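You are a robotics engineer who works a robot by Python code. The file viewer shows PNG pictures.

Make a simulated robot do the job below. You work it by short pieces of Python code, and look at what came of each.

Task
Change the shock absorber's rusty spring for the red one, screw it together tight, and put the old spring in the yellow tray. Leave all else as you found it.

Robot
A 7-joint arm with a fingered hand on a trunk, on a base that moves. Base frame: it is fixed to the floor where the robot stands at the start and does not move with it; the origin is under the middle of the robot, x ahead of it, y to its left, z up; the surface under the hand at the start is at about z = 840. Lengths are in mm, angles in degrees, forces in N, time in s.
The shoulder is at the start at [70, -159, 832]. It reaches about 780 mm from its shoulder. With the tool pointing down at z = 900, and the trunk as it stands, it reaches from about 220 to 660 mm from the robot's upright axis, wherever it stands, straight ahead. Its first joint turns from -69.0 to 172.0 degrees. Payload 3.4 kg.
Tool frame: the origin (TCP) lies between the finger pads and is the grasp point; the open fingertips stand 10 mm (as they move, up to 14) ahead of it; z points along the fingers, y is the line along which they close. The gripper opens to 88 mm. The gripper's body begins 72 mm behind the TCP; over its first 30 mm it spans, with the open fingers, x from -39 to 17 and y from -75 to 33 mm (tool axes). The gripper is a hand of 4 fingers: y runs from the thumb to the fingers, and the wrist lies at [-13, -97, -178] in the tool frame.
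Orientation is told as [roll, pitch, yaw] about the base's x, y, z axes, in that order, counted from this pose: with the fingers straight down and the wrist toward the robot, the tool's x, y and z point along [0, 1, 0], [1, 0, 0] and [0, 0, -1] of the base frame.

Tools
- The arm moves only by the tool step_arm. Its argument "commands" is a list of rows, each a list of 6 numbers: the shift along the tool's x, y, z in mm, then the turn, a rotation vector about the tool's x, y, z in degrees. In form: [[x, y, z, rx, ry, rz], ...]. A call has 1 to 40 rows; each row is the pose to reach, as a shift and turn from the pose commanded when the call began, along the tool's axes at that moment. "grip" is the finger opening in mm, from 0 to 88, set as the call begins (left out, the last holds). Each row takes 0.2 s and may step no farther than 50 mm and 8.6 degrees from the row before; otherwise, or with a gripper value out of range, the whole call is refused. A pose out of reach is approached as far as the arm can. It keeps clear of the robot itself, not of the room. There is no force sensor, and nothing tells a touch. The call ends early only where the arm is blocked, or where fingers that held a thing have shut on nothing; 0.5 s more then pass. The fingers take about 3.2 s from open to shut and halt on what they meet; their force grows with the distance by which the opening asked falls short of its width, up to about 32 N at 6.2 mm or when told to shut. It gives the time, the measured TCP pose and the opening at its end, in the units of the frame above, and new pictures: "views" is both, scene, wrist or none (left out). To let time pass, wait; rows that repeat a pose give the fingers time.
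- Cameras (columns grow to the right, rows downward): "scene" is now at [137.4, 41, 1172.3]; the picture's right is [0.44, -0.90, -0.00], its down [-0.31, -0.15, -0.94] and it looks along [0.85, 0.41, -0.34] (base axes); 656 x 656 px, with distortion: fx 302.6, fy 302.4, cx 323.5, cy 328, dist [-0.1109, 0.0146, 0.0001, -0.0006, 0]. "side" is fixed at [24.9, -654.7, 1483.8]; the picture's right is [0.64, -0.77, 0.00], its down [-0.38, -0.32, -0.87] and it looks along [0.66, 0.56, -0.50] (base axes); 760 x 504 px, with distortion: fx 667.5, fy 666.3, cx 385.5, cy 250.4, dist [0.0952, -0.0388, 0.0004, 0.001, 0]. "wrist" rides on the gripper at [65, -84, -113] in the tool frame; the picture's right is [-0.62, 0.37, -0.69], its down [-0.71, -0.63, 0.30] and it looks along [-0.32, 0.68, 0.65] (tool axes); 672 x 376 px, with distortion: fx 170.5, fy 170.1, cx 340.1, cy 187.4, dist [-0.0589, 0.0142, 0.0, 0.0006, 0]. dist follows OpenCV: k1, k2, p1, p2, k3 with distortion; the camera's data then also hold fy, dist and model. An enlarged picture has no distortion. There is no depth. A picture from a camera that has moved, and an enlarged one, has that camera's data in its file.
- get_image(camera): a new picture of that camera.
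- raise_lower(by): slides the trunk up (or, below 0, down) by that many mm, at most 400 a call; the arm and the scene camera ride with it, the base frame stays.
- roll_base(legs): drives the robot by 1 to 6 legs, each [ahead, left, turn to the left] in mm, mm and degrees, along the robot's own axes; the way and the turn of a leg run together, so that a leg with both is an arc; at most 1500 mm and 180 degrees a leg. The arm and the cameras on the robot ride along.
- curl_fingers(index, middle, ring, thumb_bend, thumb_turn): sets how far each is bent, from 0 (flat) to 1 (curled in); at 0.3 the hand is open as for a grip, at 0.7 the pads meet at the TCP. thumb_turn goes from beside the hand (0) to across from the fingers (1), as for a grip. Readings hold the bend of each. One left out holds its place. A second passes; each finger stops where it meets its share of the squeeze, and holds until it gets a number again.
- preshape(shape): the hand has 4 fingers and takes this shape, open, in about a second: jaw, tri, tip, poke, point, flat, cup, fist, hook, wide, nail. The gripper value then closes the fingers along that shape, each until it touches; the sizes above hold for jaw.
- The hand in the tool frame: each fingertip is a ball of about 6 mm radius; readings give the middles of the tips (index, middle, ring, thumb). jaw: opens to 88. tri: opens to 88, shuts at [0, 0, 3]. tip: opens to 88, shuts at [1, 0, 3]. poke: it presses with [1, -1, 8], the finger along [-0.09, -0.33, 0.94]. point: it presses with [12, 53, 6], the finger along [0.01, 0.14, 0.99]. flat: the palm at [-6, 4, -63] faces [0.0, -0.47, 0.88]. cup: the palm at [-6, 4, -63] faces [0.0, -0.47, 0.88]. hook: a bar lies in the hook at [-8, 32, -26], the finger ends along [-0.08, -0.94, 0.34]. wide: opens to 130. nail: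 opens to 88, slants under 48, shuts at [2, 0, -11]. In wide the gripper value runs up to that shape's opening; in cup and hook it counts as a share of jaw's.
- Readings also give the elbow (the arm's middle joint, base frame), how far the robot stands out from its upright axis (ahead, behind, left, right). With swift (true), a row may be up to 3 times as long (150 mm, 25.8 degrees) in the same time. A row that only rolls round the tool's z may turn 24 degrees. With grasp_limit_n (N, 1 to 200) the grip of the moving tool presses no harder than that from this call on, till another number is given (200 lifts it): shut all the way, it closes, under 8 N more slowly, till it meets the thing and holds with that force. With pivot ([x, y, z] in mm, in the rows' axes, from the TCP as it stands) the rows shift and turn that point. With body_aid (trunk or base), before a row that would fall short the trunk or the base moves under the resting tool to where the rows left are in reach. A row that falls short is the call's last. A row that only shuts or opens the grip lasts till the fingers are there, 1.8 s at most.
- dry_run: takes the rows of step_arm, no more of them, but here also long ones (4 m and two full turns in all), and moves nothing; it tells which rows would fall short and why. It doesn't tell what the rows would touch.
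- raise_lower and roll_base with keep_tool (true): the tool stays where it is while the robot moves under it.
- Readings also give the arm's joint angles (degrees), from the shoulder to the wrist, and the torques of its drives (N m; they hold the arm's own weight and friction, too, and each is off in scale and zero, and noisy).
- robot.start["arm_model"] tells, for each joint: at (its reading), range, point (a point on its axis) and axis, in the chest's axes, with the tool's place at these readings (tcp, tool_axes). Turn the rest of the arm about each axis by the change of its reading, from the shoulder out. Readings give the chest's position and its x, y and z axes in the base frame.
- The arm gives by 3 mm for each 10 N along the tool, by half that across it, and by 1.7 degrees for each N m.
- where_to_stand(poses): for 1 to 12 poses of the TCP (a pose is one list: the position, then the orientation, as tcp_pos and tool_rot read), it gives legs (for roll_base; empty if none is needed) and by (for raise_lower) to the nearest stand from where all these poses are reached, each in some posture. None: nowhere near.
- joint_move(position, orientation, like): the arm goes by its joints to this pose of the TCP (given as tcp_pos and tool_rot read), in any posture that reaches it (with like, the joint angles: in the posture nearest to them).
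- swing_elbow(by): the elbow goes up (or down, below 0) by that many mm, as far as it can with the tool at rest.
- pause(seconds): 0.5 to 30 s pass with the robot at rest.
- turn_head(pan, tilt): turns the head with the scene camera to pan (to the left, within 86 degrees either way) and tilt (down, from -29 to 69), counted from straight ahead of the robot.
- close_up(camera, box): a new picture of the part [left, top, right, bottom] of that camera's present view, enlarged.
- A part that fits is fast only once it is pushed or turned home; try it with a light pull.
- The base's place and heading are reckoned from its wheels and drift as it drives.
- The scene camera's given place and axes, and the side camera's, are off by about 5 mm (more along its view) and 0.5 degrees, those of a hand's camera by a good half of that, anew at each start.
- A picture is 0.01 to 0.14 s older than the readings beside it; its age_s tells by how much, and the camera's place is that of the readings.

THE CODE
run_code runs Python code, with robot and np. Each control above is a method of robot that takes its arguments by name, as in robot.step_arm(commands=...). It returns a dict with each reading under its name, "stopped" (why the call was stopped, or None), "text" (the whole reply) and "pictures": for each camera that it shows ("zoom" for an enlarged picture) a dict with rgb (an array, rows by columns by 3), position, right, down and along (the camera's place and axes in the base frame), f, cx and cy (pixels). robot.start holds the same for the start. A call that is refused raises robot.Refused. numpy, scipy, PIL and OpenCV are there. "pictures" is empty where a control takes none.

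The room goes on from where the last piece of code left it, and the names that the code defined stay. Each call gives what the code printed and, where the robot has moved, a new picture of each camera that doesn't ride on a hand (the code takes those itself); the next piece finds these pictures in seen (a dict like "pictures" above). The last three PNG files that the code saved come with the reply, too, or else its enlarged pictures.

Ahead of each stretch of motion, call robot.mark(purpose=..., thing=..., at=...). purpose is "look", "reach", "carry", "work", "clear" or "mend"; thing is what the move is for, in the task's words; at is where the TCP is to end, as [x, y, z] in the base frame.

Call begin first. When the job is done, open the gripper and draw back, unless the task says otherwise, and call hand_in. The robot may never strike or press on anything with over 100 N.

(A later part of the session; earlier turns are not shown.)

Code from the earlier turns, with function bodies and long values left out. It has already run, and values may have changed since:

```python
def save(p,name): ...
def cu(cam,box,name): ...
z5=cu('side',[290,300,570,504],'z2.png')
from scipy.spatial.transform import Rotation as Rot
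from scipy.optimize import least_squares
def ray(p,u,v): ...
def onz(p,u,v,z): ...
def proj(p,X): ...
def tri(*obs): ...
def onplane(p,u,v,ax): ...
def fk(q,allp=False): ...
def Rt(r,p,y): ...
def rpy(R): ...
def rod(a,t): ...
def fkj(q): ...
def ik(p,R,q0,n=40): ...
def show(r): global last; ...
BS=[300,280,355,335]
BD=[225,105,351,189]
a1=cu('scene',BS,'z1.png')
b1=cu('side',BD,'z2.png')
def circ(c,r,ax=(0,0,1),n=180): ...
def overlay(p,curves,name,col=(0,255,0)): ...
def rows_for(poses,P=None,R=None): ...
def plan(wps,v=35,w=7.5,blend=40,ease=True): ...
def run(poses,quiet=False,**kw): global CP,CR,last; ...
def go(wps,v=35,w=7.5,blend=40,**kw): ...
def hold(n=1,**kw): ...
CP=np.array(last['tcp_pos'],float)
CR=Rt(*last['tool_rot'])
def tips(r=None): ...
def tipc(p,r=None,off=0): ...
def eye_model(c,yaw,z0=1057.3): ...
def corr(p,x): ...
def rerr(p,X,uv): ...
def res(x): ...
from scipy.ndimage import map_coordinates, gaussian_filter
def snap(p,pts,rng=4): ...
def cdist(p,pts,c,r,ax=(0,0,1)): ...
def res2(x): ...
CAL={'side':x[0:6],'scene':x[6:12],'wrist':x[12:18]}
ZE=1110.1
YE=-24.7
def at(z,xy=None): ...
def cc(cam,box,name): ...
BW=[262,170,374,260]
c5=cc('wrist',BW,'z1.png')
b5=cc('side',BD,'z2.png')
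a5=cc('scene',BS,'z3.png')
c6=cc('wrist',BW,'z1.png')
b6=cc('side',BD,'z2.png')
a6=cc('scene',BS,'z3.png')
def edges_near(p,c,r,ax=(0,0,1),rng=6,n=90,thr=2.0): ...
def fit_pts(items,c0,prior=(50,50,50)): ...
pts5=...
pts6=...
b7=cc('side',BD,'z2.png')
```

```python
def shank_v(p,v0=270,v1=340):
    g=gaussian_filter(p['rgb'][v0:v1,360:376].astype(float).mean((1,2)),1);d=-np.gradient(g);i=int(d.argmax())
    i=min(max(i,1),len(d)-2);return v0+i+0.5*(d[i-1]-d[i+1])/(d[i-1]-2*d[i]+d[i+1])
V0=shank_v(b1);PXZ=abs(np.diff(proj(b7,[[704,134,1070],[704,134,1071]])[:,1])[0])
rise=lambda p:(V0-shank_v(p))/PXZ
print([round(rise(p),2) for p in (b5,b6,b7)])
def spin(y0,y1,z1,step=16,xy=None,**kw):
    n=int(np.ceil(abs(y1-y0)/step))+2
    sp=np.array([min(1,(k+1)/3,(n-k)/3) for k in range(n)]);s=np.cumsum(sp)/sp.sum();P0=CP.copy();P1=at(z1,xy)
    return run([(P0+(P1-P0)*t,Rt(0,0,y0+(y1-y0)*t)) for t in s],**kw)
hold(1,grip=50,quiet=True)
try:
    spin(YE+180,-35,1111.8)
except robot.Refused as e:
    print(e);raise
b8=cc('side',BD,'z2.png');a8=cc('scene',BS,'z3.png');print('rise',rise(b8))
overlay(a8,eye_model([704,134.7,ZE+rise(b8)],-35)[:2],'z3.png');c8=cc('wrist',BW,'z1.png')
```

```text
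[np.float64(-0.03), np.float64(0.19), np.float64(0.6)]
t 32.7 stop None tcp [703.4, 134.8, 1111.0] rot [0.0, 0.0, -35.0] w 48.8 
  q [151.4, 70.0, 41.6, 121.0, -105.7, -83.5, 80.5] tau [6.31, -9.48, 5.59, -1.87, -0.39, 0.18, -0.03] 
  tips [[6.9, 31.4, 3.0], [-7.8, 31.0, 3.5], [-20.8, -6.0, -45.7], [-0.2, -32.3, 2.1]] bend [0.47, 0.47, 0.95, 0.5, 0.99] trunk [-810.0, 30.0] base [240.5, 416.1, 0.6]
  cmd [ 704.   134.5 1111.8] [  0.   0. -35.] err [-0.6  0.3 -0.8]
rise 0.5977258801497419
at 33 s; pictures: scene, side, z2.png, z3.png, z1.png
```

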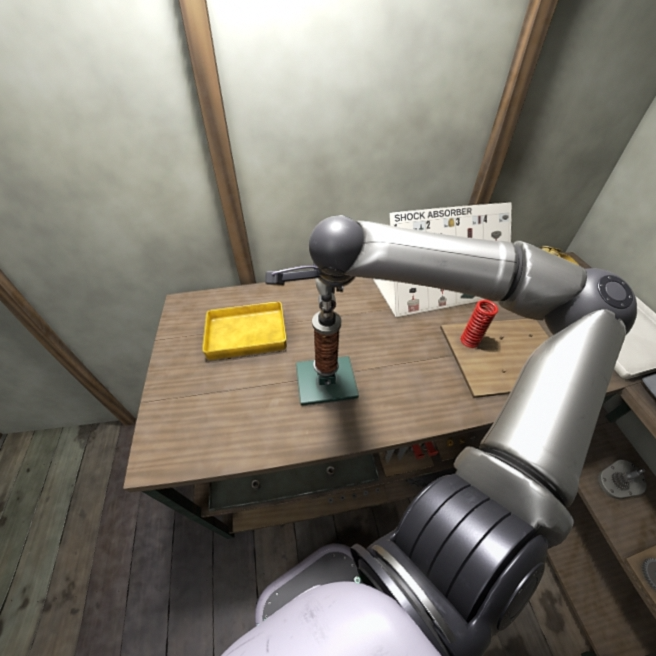

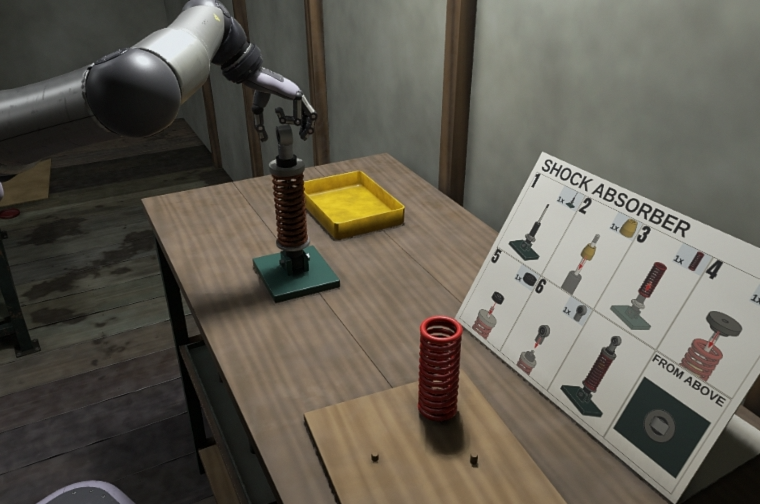

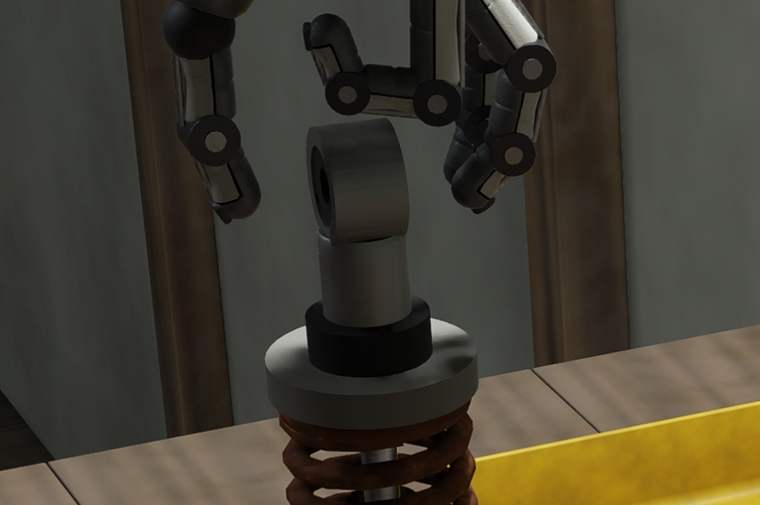

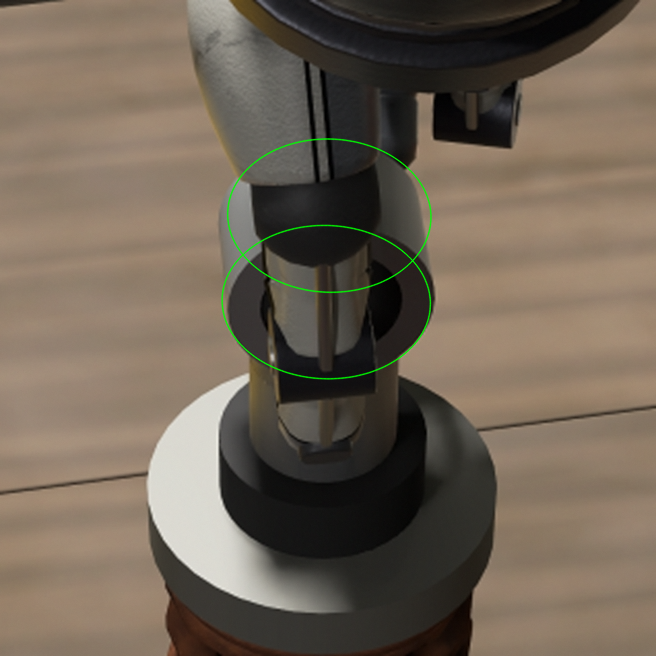

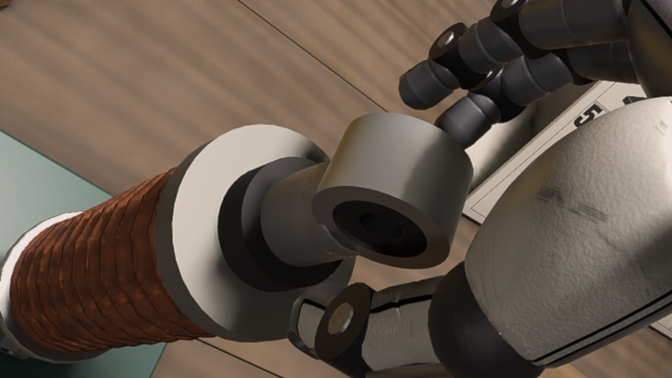

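```python
hold(1,grip=0,grasp_limit_n=14)
spin(-35,135,1114.5,step=14)
b8=cc('side',BD,'z2.png');a8=cc('scene',BS,'z3.png');print('rise',rise(b8));c8=cc('wrist',BW,'z1.png')
```

```text
t 35.6 stop None tcp [703.8, 134.7, 1110.6] rot [0.0, -0.1, -35.0] w 16.3 
  q [151.4, 70.0, 41.5, 121.1, -105.8, -83.4, 80.5] tau [6.98, -8.95, 5.8, -1.84, -0.22, 0.18, -0.06] 
  tips [[6.7, 12.4, 2.9], [-8.0, 15.4, 3.5], [-20.8, -5.0, -50.8], [-0.2, -10.9, 1.8]] bend [0.64, 0.63, 0.99, 0.64, 1.0] trunk [-810.0, 30.0] base [240.5, 416.1, 0.6]
  cmd [ 704.   134.5 1111.8] [  0.   0. -35.] err [-0.2  0.2 -1.2]
t 39.3 stop None tcp [704.3, 135.8, 1112.5] rot [-0.1, -0.5, 134.8] w 13.6 
  q [123.0, 49.8, 53.4, 64.6, -35.6, -110.9, -120.3] tau [11.04, -6.99, 5.76, -1.61, 0.75, -0.28, 0.0] 
  tips [[6.6, 12.0, 2.8], [-6.9, 13.4, 2.8], [-20.9, -4.5, -54.6], [-0.2, -10.9, 1.8]] bend [0.64, 0.64, 1.0, 0.65, 1.0] trunk [-810.0, 30.0] base [240.5, 416.0, 0.6]
  cmd [ 704.   134.5 1114.5] [  0.   0. 135.] err [ 0.3  1.3 -2. ]
rise 1.2908090429601071
at 39 s; pictures: scene, side, z2.png, z3.png, z1.png
```

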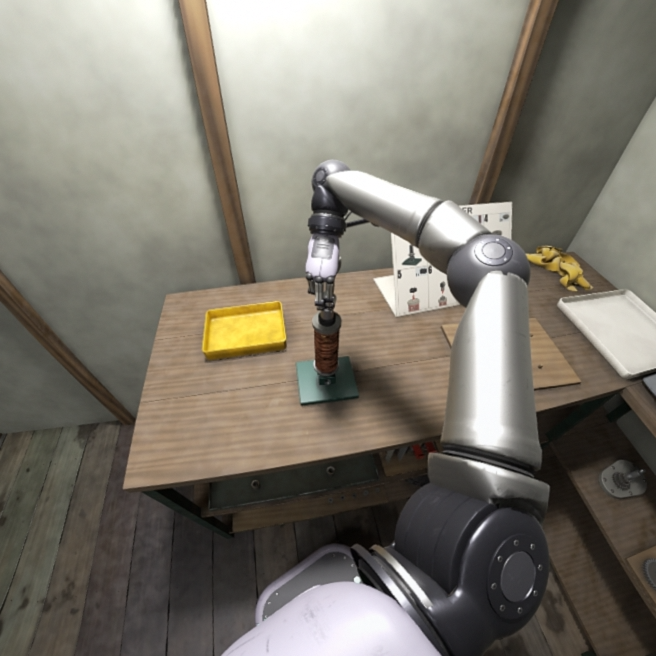

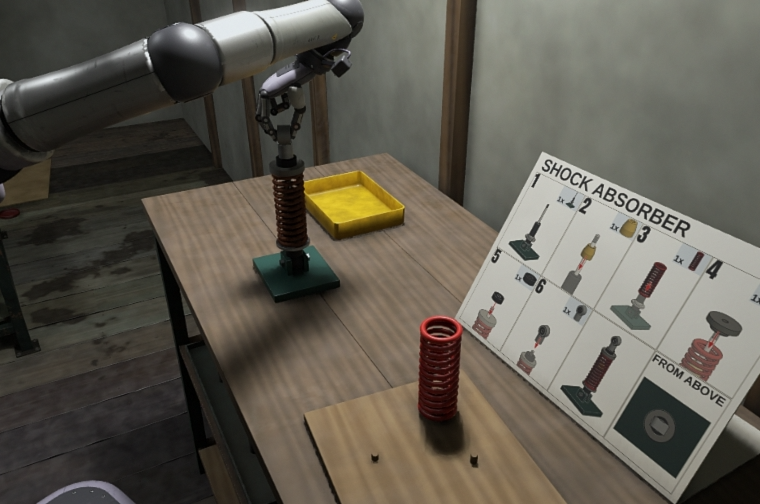

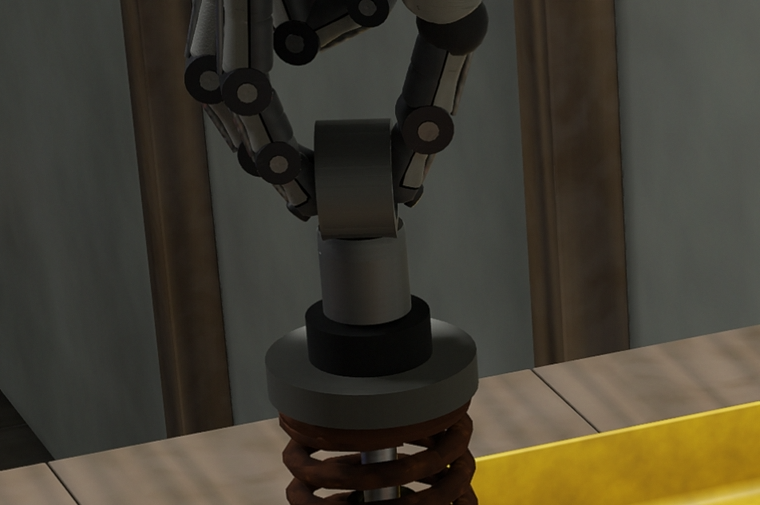

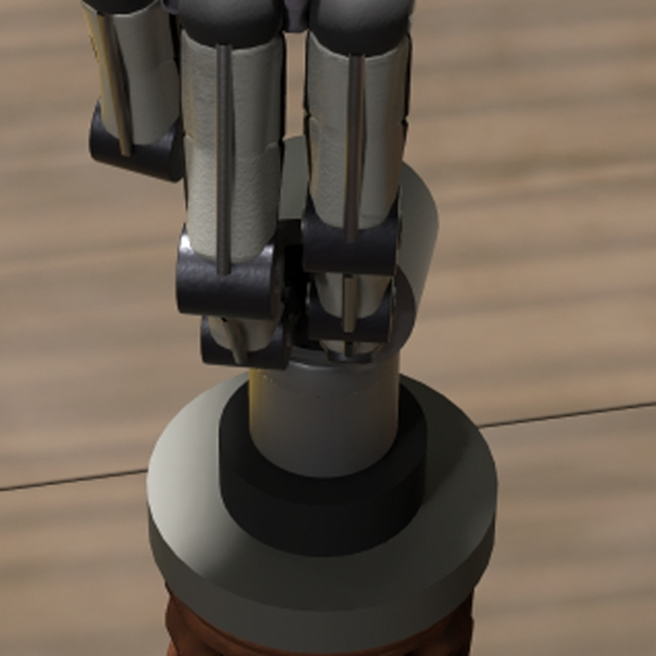

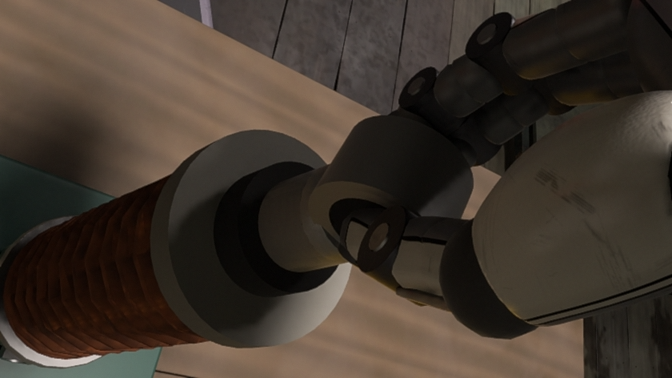

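```python
log=[0.6,1.29]
def unscrew_stroke():
    h=log[-1]
    run([(at(1111.3+h),CR)],grip=48,quiet=True) if False else hold(1,grip=48,quiet=True)
    spin(rpy(CR)[2],-43,1111.3+h,quiet=True)
    hold(1,grip=0,quiet=True)
    r=spin(-43,137,1111.3+h+3.5,step=15,quiet=True)
    b=cc('side',BD,'z2.png');log.append(round(float(rise(b)),2))
    print('t',r['time'],'rise',log[-1],'err',np.array(r['tcp_pos'])-CP,'w',r['width'],r['fingertips'])
    return log[-1]-h
for k in range(2):
    d=unscrew_stroke()
    if not 0.45<d<1.0:break
a8=cc('scene',BS,'z3.png');c8=cc('wrist',BW,'z1.png')
```

```text
t 51.3 rise 2.02 err [ 0.3   0.2  -2.99] w 12.8 [[6.7, 12.8, 2.5], [-8.0, 12.2, 3.0], [-21.1, -3.8, -54.7], [-0.6, -11.1, 1.8]]
t 61.9 rise 2.75 err [-1.2   0.   -1.72] w 12.1 [[7.6, 13.1, 3.3], [-8.1, 12.1, 3.0], [-22.1, -3.4, -55.1], [0.0, -11.2, 1.4]]
at 62 s; pictures: scene, side, z2.png, z3.png, z1.png
```

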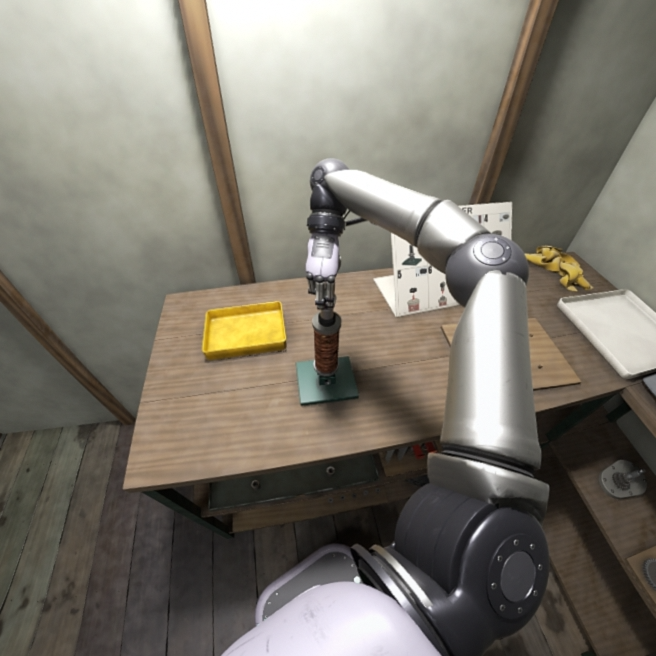

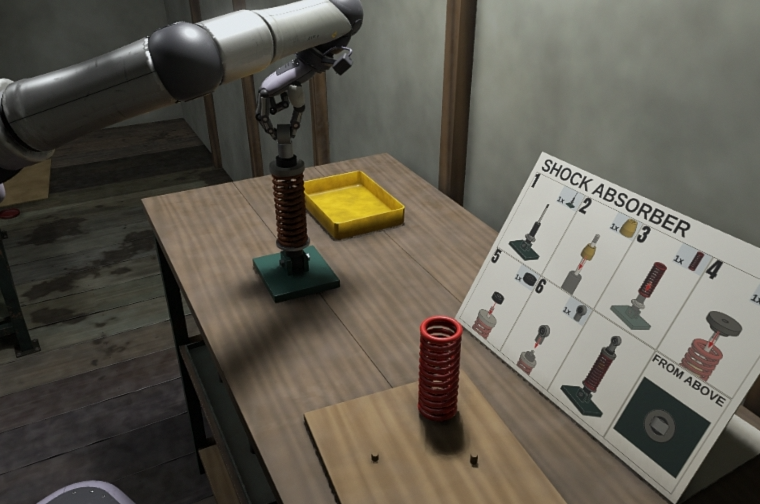

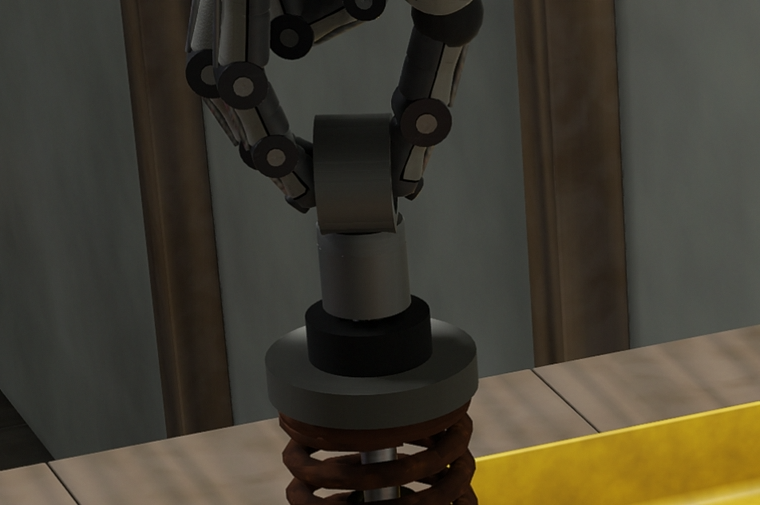

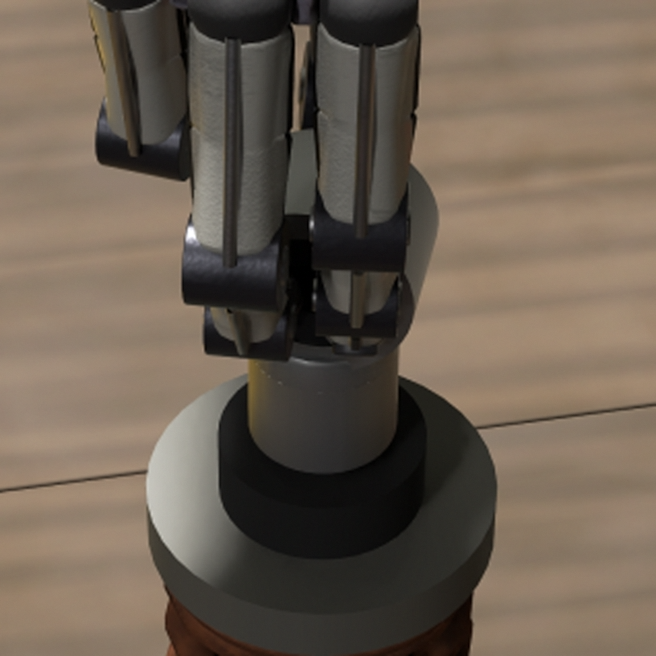

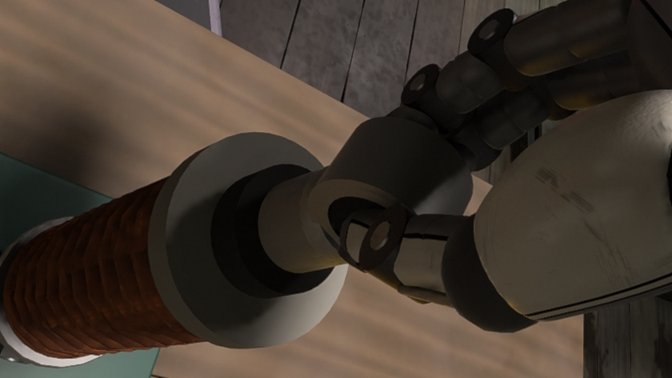

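```python
for k in range(4):
    d=unscrew_stroke()
    if not 0.55<d<0.92:break
a8=cc('scene',BS,'z3.png');c8=cc('wrist',BW,'z1.png')
```

```text
t 73.4 rise 3.54 err [-0.7   2.4  -3.75] w 11.4 [[6.5, 13.1, 4.2], [-6.9, 11.7, 3.3], [-20.5, -3.8, -53.7], [0.8, -11.8, 1.6]]
t 84.0 rise 4.33 err [-0.7   0.7  -2.64] w 10.3 [[7.5, 10.1, 3.8], [-8.0, 11.5, 3.4], [-21.8, -4.6, -54.6], [-1.5, -11.9, 2.1]]
t 95.0 rise 5.09 err [ 0.6   0.5  -1.63] w 11.8 [[7.6, 12.1, 3.1], [-7.2, 13.2, 2.5], [-21.2, -4.2, -55.6], [-0.4, -11.0, 1.0]]
t 105.9 rise 5.82 err [ 0.8   0.3  -3.39] w 10.4 [[7.2, 13.1, 4.0], [-7.9, 13.2, 2.7], [-21.3, -3.7, -55.4], [0.3, -10.2, 1.6]]
at 106 s; pictures: scene, side, z2.png, z3.png, z1.png
```

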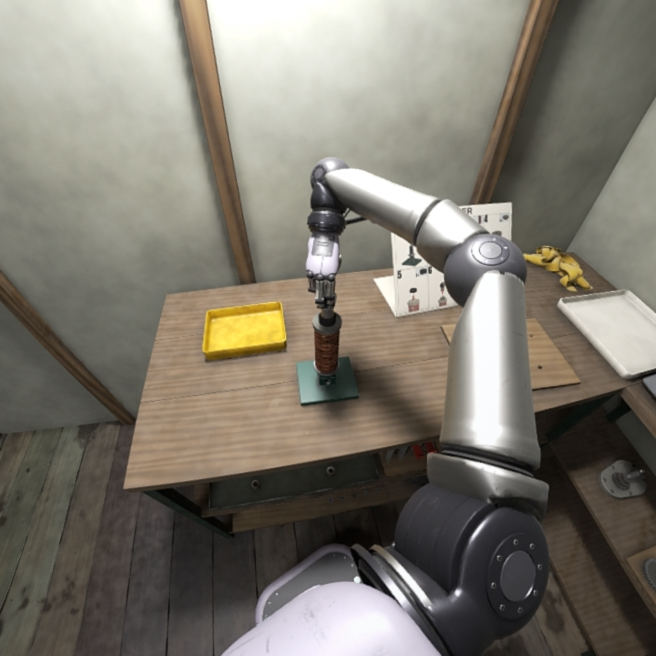

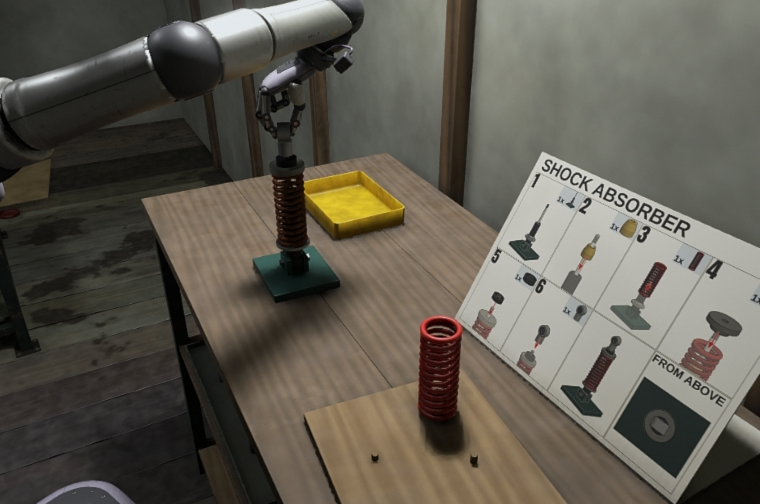

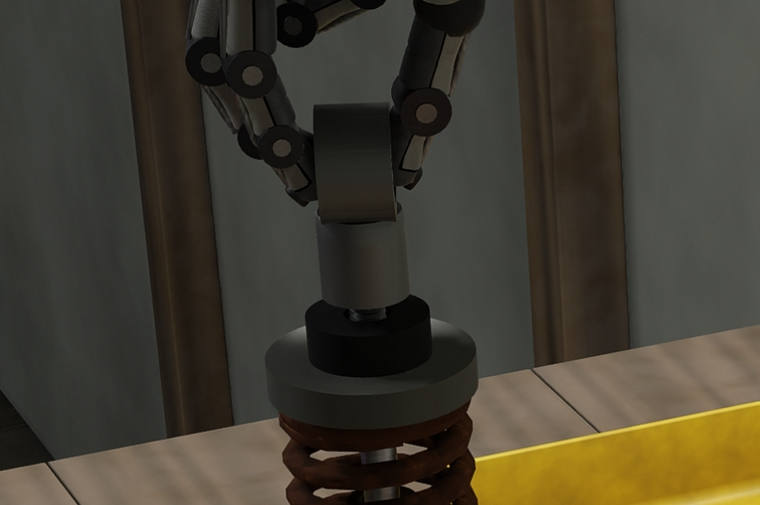

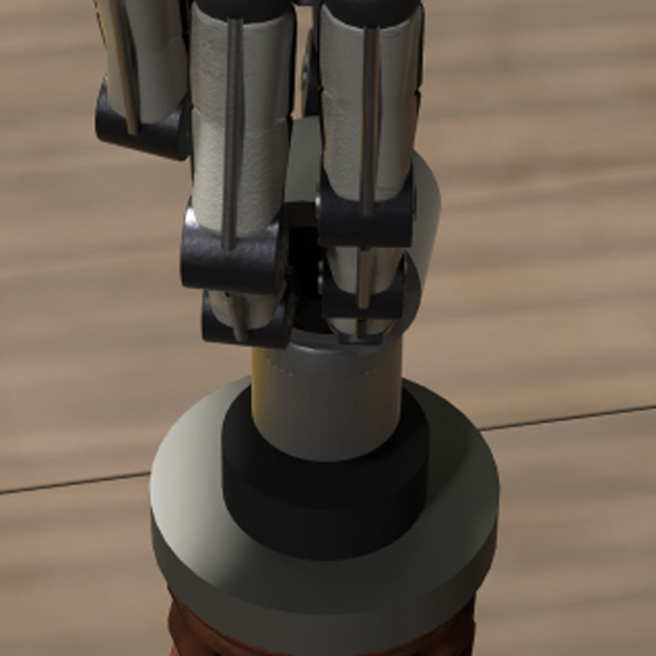

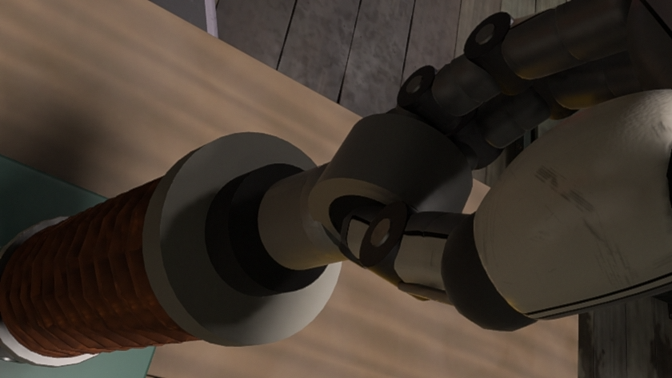

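```python
def shank_u(p,h):
    v=int(V0-h*PXZ-45);g=gaussian_filter(p['rgb'][v-6:v+6,395:425].astype(float).mean((0,2)),1);d=np.abs(np.gradient(g));i=int(d.argmax());i=min(max(i,1),len(d)-2)
    return 395+i+0.5*(d[i-1]-d[i+1])/(d[i-1]-2*d[i]+d[i+1])+0.19*h
u0=shank_u(cc('side',BD,'z2.png'),log[-1]);print(u0)
def unscrew_more(n):
    for k in range(n):
        d=unscrew_stroke();u=shank_u(cc('side',BD,'z2.png'),log[-1]);print('  u',u-u0)
        if not 0.62<d<0.88 or abs(u-u0)>1.2 or last['tcp_pos'][2]-CP[2]>-1.2:break
unscrew_more(3)
a8=cc('scene',BS,'z3.png');c8=cc('wrist',BW,'z1.png')
```

```text
407.9940497078252
t 116.7 rise 8.39 err [-0.7   0.   -0.92] w 10.3 [[7.2, 11.7, 4.1], [-6.7, 10.9, 4.7], [-22.0, -3.2, -55.3], [-0.6, -11.4, 2.3]]
  u 1.547891178619409
at 117 s; pictures: scene, side, z2.png, z3.png, z1.png
```

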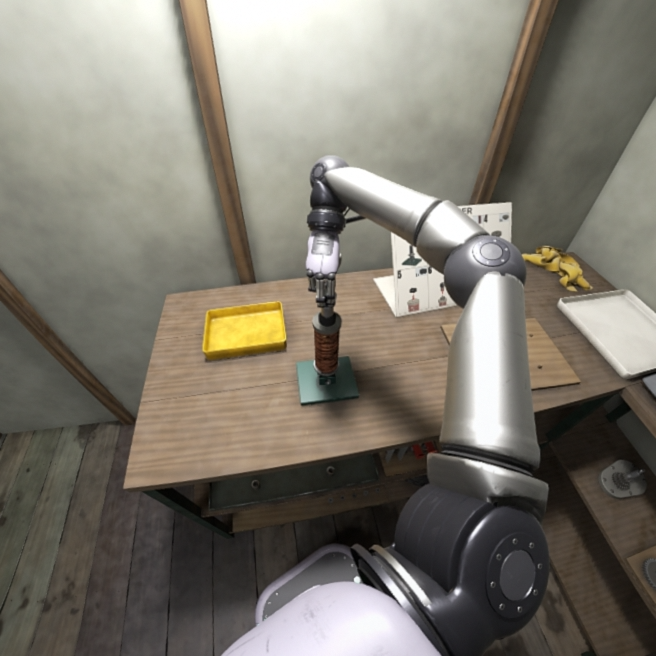

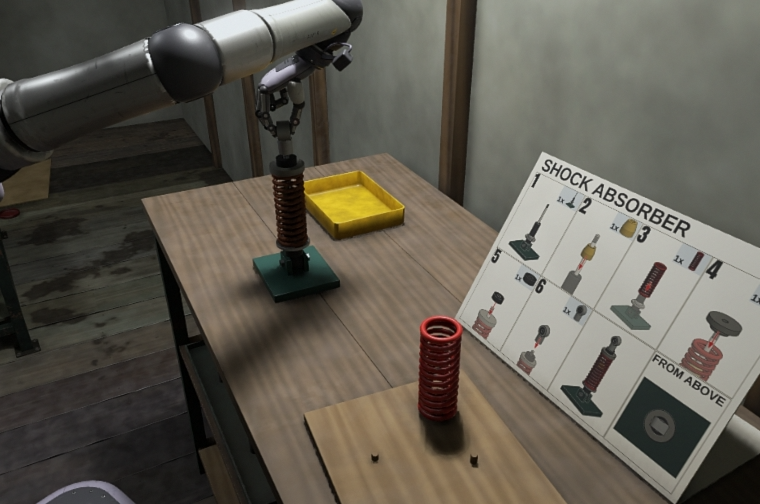

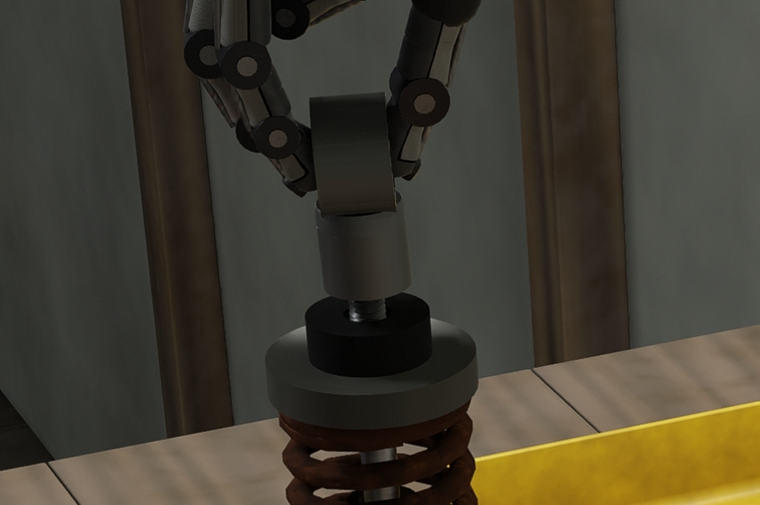

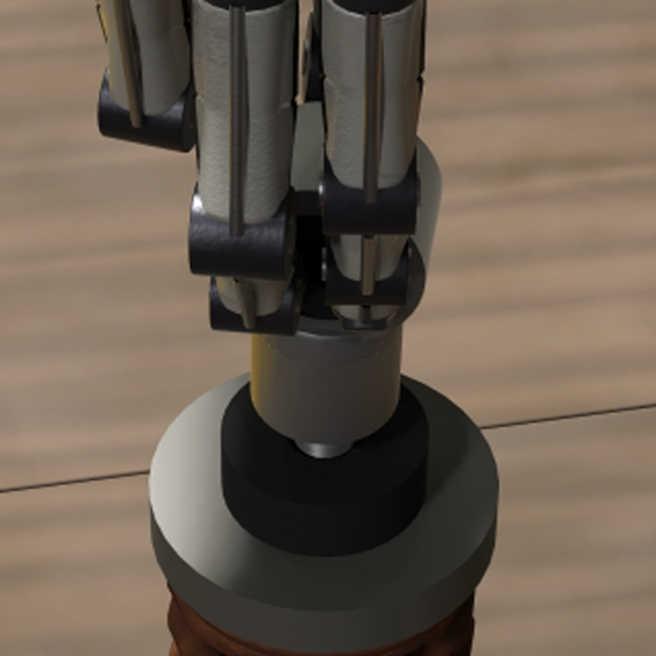

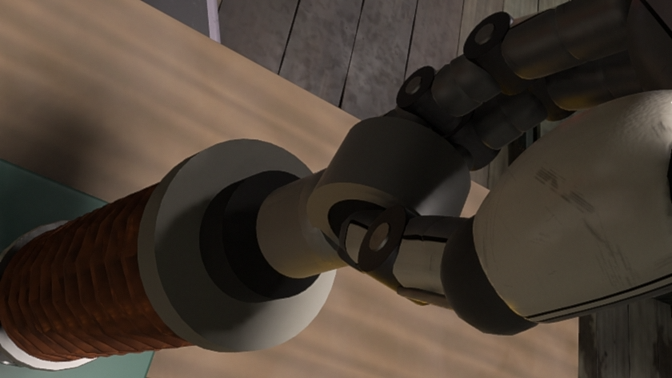

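```python
BP=[315,400,441,484]
pg=cc('side',BP,'z2.png')
print(onz(corr(z5,CAL['side']),244,383,860.5))
PEG=onz(corr(z5,CAL['side']),244,383,860.5)
wp=[(CP+[0,0,35],CR),(np.r_[CP[:2]+[-40,-70],CP[2]+40],Rt(0,0,110)),(PEG+[0,0,130],Rt(0,0,-25)),(PEG+[0,0,38+12],Rt(0,0,-25))]
pl=plan(wp,v=40,w=8);print(len(pl))
print(robot.dry_run(commands=rows_for(pl))['text'])
c9=cc('wrist',[280,185,365,250],'z1.png');st9=dict(last)
```

```text
[ 464.73 -262.64  860.5 ]
26
every row is in reach
fingertips at the last pose, as now bent (base frame): [[478.0, -260.0, 905.0], [472.0, -273.0, 905.0], [452.0, -281.0, 964.0], [454.0, -257.0, 907.0]]
at 117 s; pictures: scene, side, z2.png, z1.png
```

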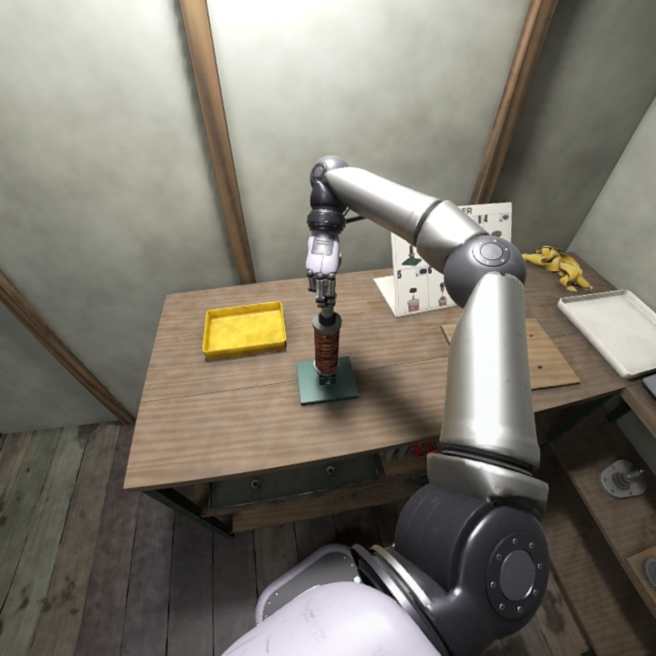

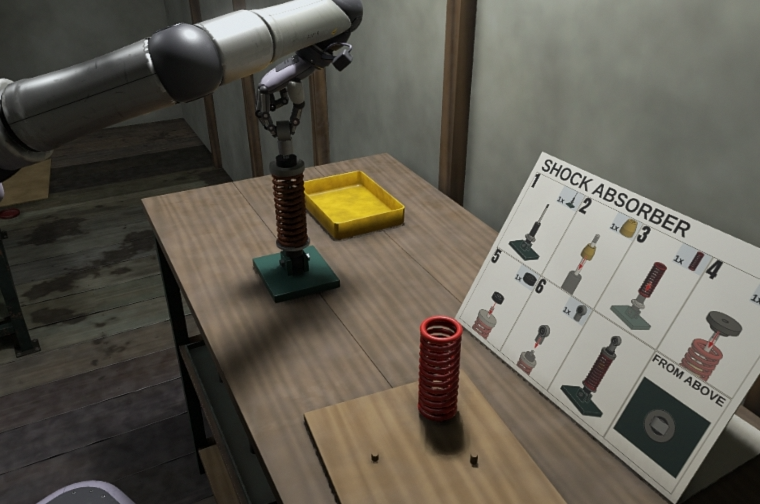

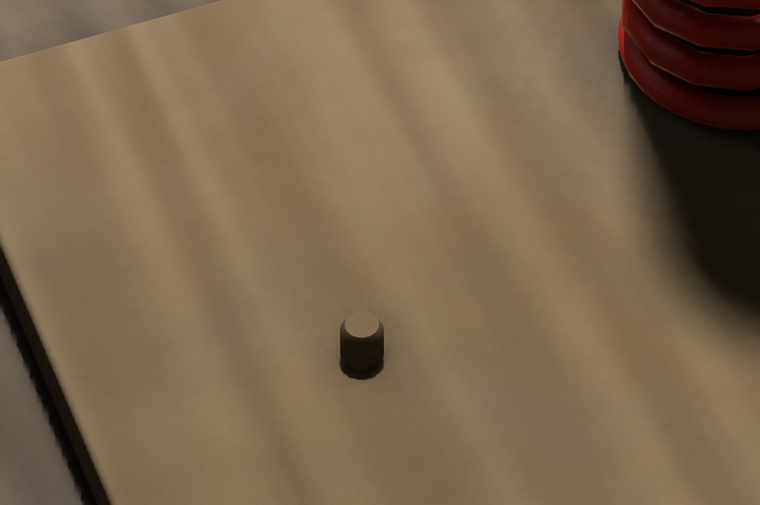

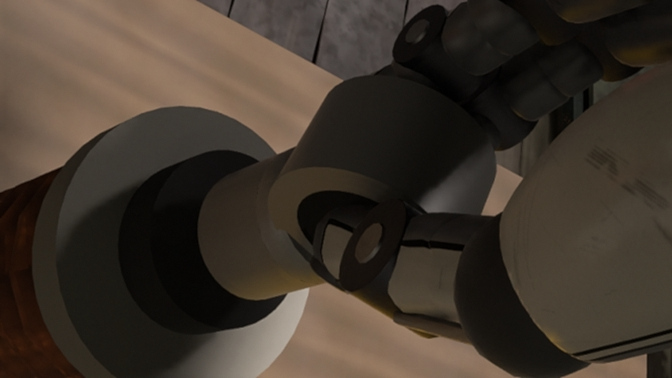

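```python
def lift_then(dz,wps,v=40,w=8,steps=None,**kw):
    """straight slow lift by dz flowing into a path"""
    global CP
    P0=CP.copy();zs=[];z=0;s=3
    while z<dz-1e-6:
        z=min(dz,z+s);zs.append(z);s=min(s+3,steps or 12)
    pre=[(P0+[0,0,z],CR) for z in zs]
    CP=P0+[0,0,dz]
    try: pl=plan(wps,v=v,w=w)
    finally: CP=P0
    return run(pre+pl,**kw)
robot.mark(purpose='carry',thing="shock absorber's top eye",at=[465,-263,891])
lift_then(18,wp)
pg2=cc('side',BP,'z2.png');c10=cc('wrist',[265,180,365,250],'z1.png');b10=cc('side',BD,'z3.png')
```

```text
t 123.7 stop None tcp [463.9, -260.2, 911.9] rot [0.3, 0.3, -24.8] w 12.0 
  q [144.8, 130.2, 69.9, 71.0, -110.1, -69.9, -32.9] tau [-0.47, -16.45, 5.01, 2.78, 0.28, 0.45, -0.01] 
  tips [[7.7, 13.0, 2.7], [-8.0, 12.5, 2.5], [-22.0, -3.2, -55.3], [-0.6, -11.4, 2.3]] bend [0.65, 0.65, 1.0, 0.65, 1.0] trunk [-810.0, 30.0] base [240.5, 416.1, 0.6]
  cmd [ 464.73 -262.64  910.5 ] [  0.   0. -25.] err [-0.83  2.44  1.4 ]
at 124 s; pictures: scene, side, z2.png, z1.png, z3.png
```

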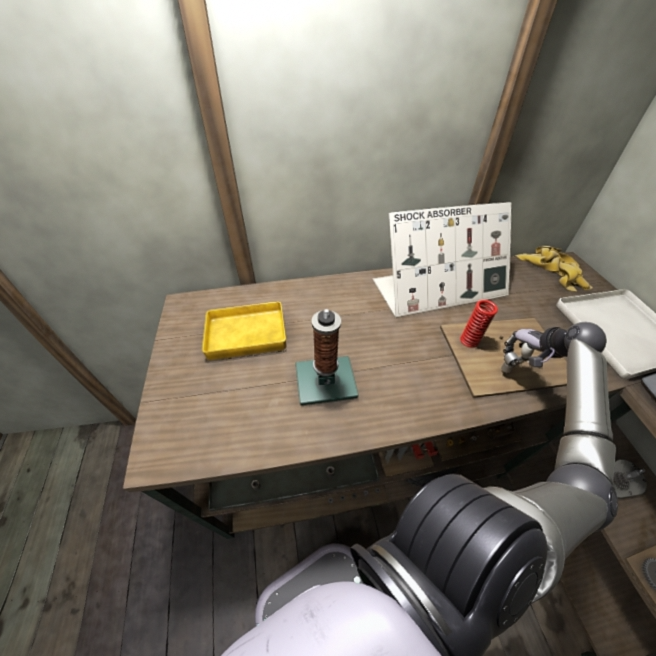

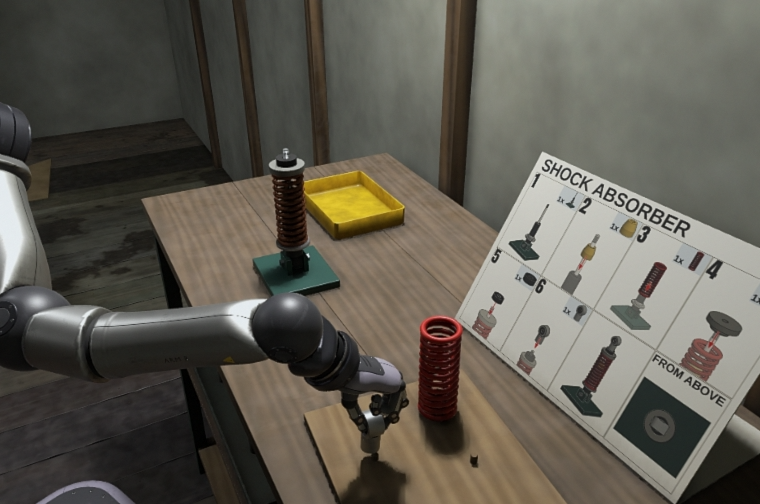

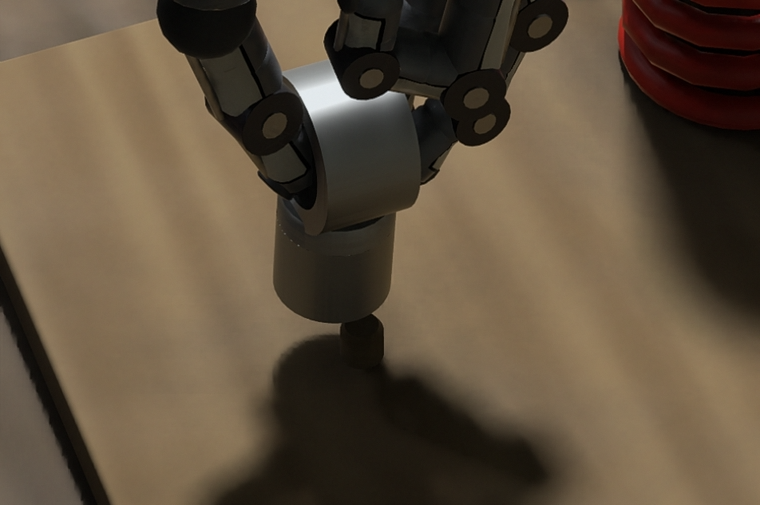

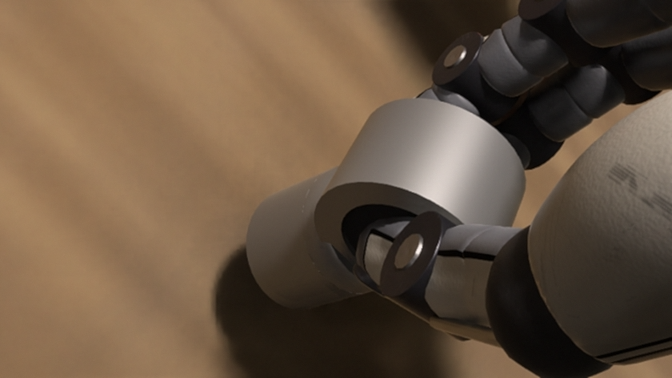

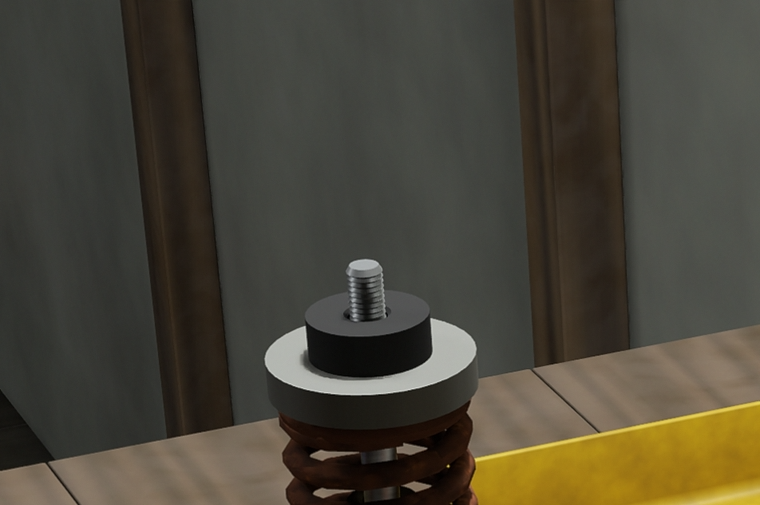

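```python
BSP=[490,330,545,385]
a10=cc('scene',BSP,'z1.png');a11=cc('scene',BS,'z2.png')
```

```text
at 124 s; pictures: z1.png, z2.png
```

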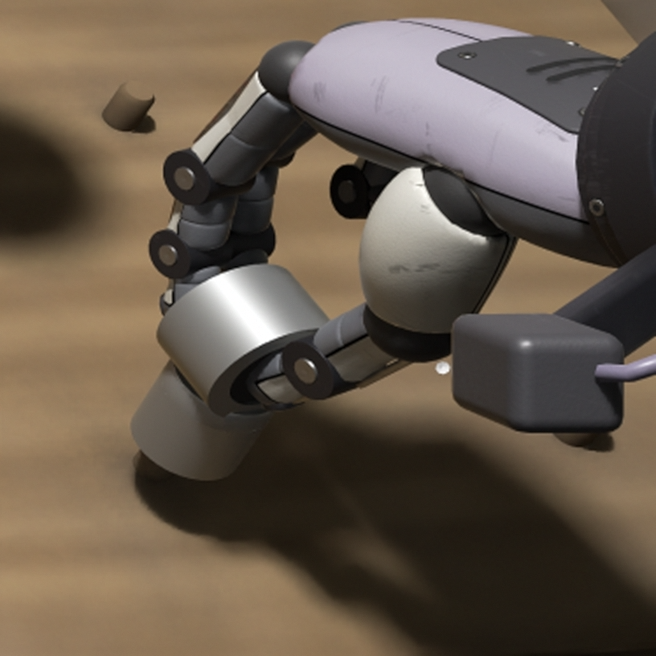

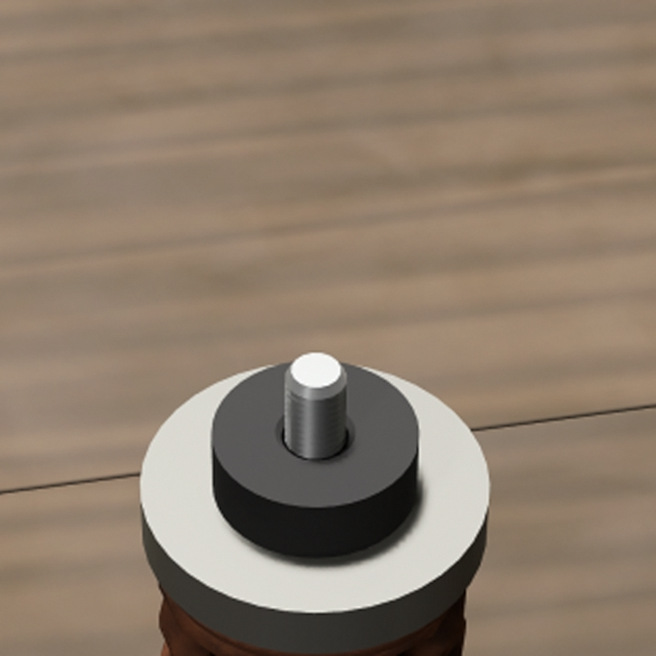

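```python
def ldist(p,pts,c,ax,r):
    o=[]
    for u,v in pts:
        O,d=ray(p,u,v);n=np.cross(d,ax);o.append(abs((O-c)@n)/np.linalg.norm(n)-r)
    return np.array(o)
HS=36.8
def eye_res(x,items,shift=None):
    R=Rot.from_euler('zxy',[x[5],x[3],x[4]],degrees=True).as_matrix();o=[]
    for p,k,pts in items:
        c=x[:3]+(x[6:9] if (shift is not None and p is shift) else 0)
        if k=='near':o+=list(cdist(p,pts,c-10*R[:,0],15.95,R[:,0]))
        elif k=='far':o+=list(cdist(p,pts,c+10*R[:,0],15.95,R[:,0]))
        elif k=='bot':o+=list(cdist(p,pts,c-HS*R[:,2],11.95,R[:,2]))
        elif k=='side':o+=list(ldist(p,pts,c,R[:,2],11.95))
    return np.array(o)/0.15
def fit_eye(items,x0,shift=None):
    f=lambda x:np.r_[eye_res(x,items,shift),x[6:9]/3]
    s=least_squares(f,np.r_[x0,0,0,0],loss='soft_l1',max_nfev=40);x=s.x
    R=Rot.from_euler('zxy',[x[5],x[3],x[4]],degrees=True).as_matrix()
    print('eye c',x[:3],'tilt xy,yaw',x[3:6],'wrist shift',x[6:],'bottom',x[:3]-HS*R[:,2],'med',np.median(abs(s.fun))*.15)
    return x[:3],R
it=[(pg2,'bot',[(274,285),(280,301),(296,315),(325,323),(378,305),(385,296),(389,287)]),(pg2,'side',[(276,230),(275,260)]),(pg2,'side',[(394,230),(392,260)]),
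(pg2,'near',[(305,104),(316,135),(324,165),(328,200),(324,226),(313,235)]),(pg2,'far',[(412,110),(419,145),(421,180),(416,202)]),
(a10,'bot',[(132,432),(138,448),(160,467),(190,478),(215,479),(232,473)]),(a10,'side',[(148,397),(160,378)]),(a10,'side',[(248,448),(258,432)]),
(a10,'near',[(205,398),(212,378),(235,356),(265,340),(300,330)]),(a10,'far',[(158,333),(168,312),(195,288),(228,271),(260,264),(285,268)]),
(c10,'bot',[(262,203),(250,222),(246,245),(251,272),(266,295),(290,307)]),(c10,'near',[(314,220),(321,198),(345,183),(380,184),(415,196),(445,215)]),
(c10,'far',[(372,113),(400,100),(440,102),(480,118),(510,145),(524,172)]),(c10,'side',[(285,191),(315,178)]),(c10,'side',[(315,305),(340,299)])]
it=[(p,k,snap(p,q,3)) for p,k,q in it]
ec,eR=fit_eye(it,[464,-260,910,0,0,-25],shift=c10)
z5c=corr(z5,CAL['side'])
p2=cc('side',[430,430,520,490],'z1.png')
print('peg2 top',tri((z5c,489.5,385),(a10,138,91)))
print('rod top',tri((b10,364,264.5),(a11,316,370)),'washer top',tri((b10,367.5,313),(a11,315.5,434)))
```

```text
eye c [ 463.72 -258.44  909.54] tilt xy,yaw [  1.47   3.54 -24.78] wrist shift [-1.17 -0.48 -1.17] bottom [ 461.45 -257.49  872.82] med 0.0572296978062123
peg2 top (array([ 538.34, -358.33,  864.97]), [0.22171157933349547, 0.22171157933350258])
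rod top (array([ 703.88,  135.21, 1087.25]), [0.09433613186550195, 0.09433613186553086]) washer top (array([ 703.76,  135.3 , 1073.07]), [0.1880047746268476, 0.1880047746266727])
at 124 s; pictures: z1.png
```

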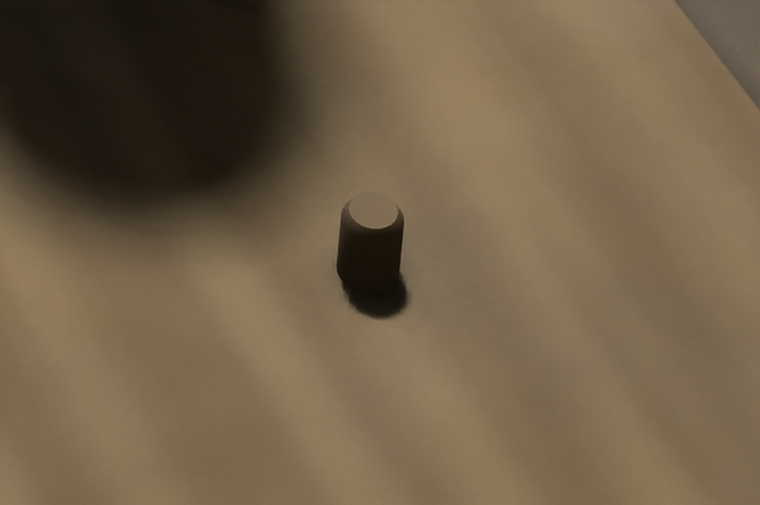

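```python
P2t,e=tri((p2,373,210),(a10,138.5,91));print(P2t,e)
# board height: front of the foot of peg 2
o,d=ray(p2,368,293);n=(P2t-o)[:2];n/=np.linalg.norm(n)
ZB=onplane(p2,368,293,P2t[:2]-4.7*n)[1];print('board',ZB)
f=onz(pg,362,369,ZB);n=(f-o)[:2];n/=np.linalg.norm(n);P1=f[:2]+4.7*n
print('peg1',P1,onplane(pg,361.5,324.5,P1),onplane(pg,340,340,P1),onplane(pg,384,340,P1))
def eye_curves(c,R): return [circ(c+10*R[:,0],16,R[:,0]),circ(c-10*R[:,0],16,R[:,0]),circ(c-HS*R[:,2],12,R[:,2])]
a12=cc('scene',[496,358,516,378],'z1.png')
a12['rgb']=np.clip(a12['rgb']*1.8,0,255).astype(np.uint8)
overlay(a12,[circ(np.r_[P1,ZB],4.7),circ(np.r_[P1,ZB+7.5],4.7)]+eye_curves(ec,eR),'z2.png');save(a12,'z1.png')
```

```text
[ 538.36 -358.2   865.34] [0.01815080124394019, 0.018150801244117203]
board 853.5692517189184
peg1 [ 464.2  -262.97] [  0.   861.25] [ -4.43 856.92] [  4.56 856.71]
at 124 s; pictures: z2.png, z1.png
```

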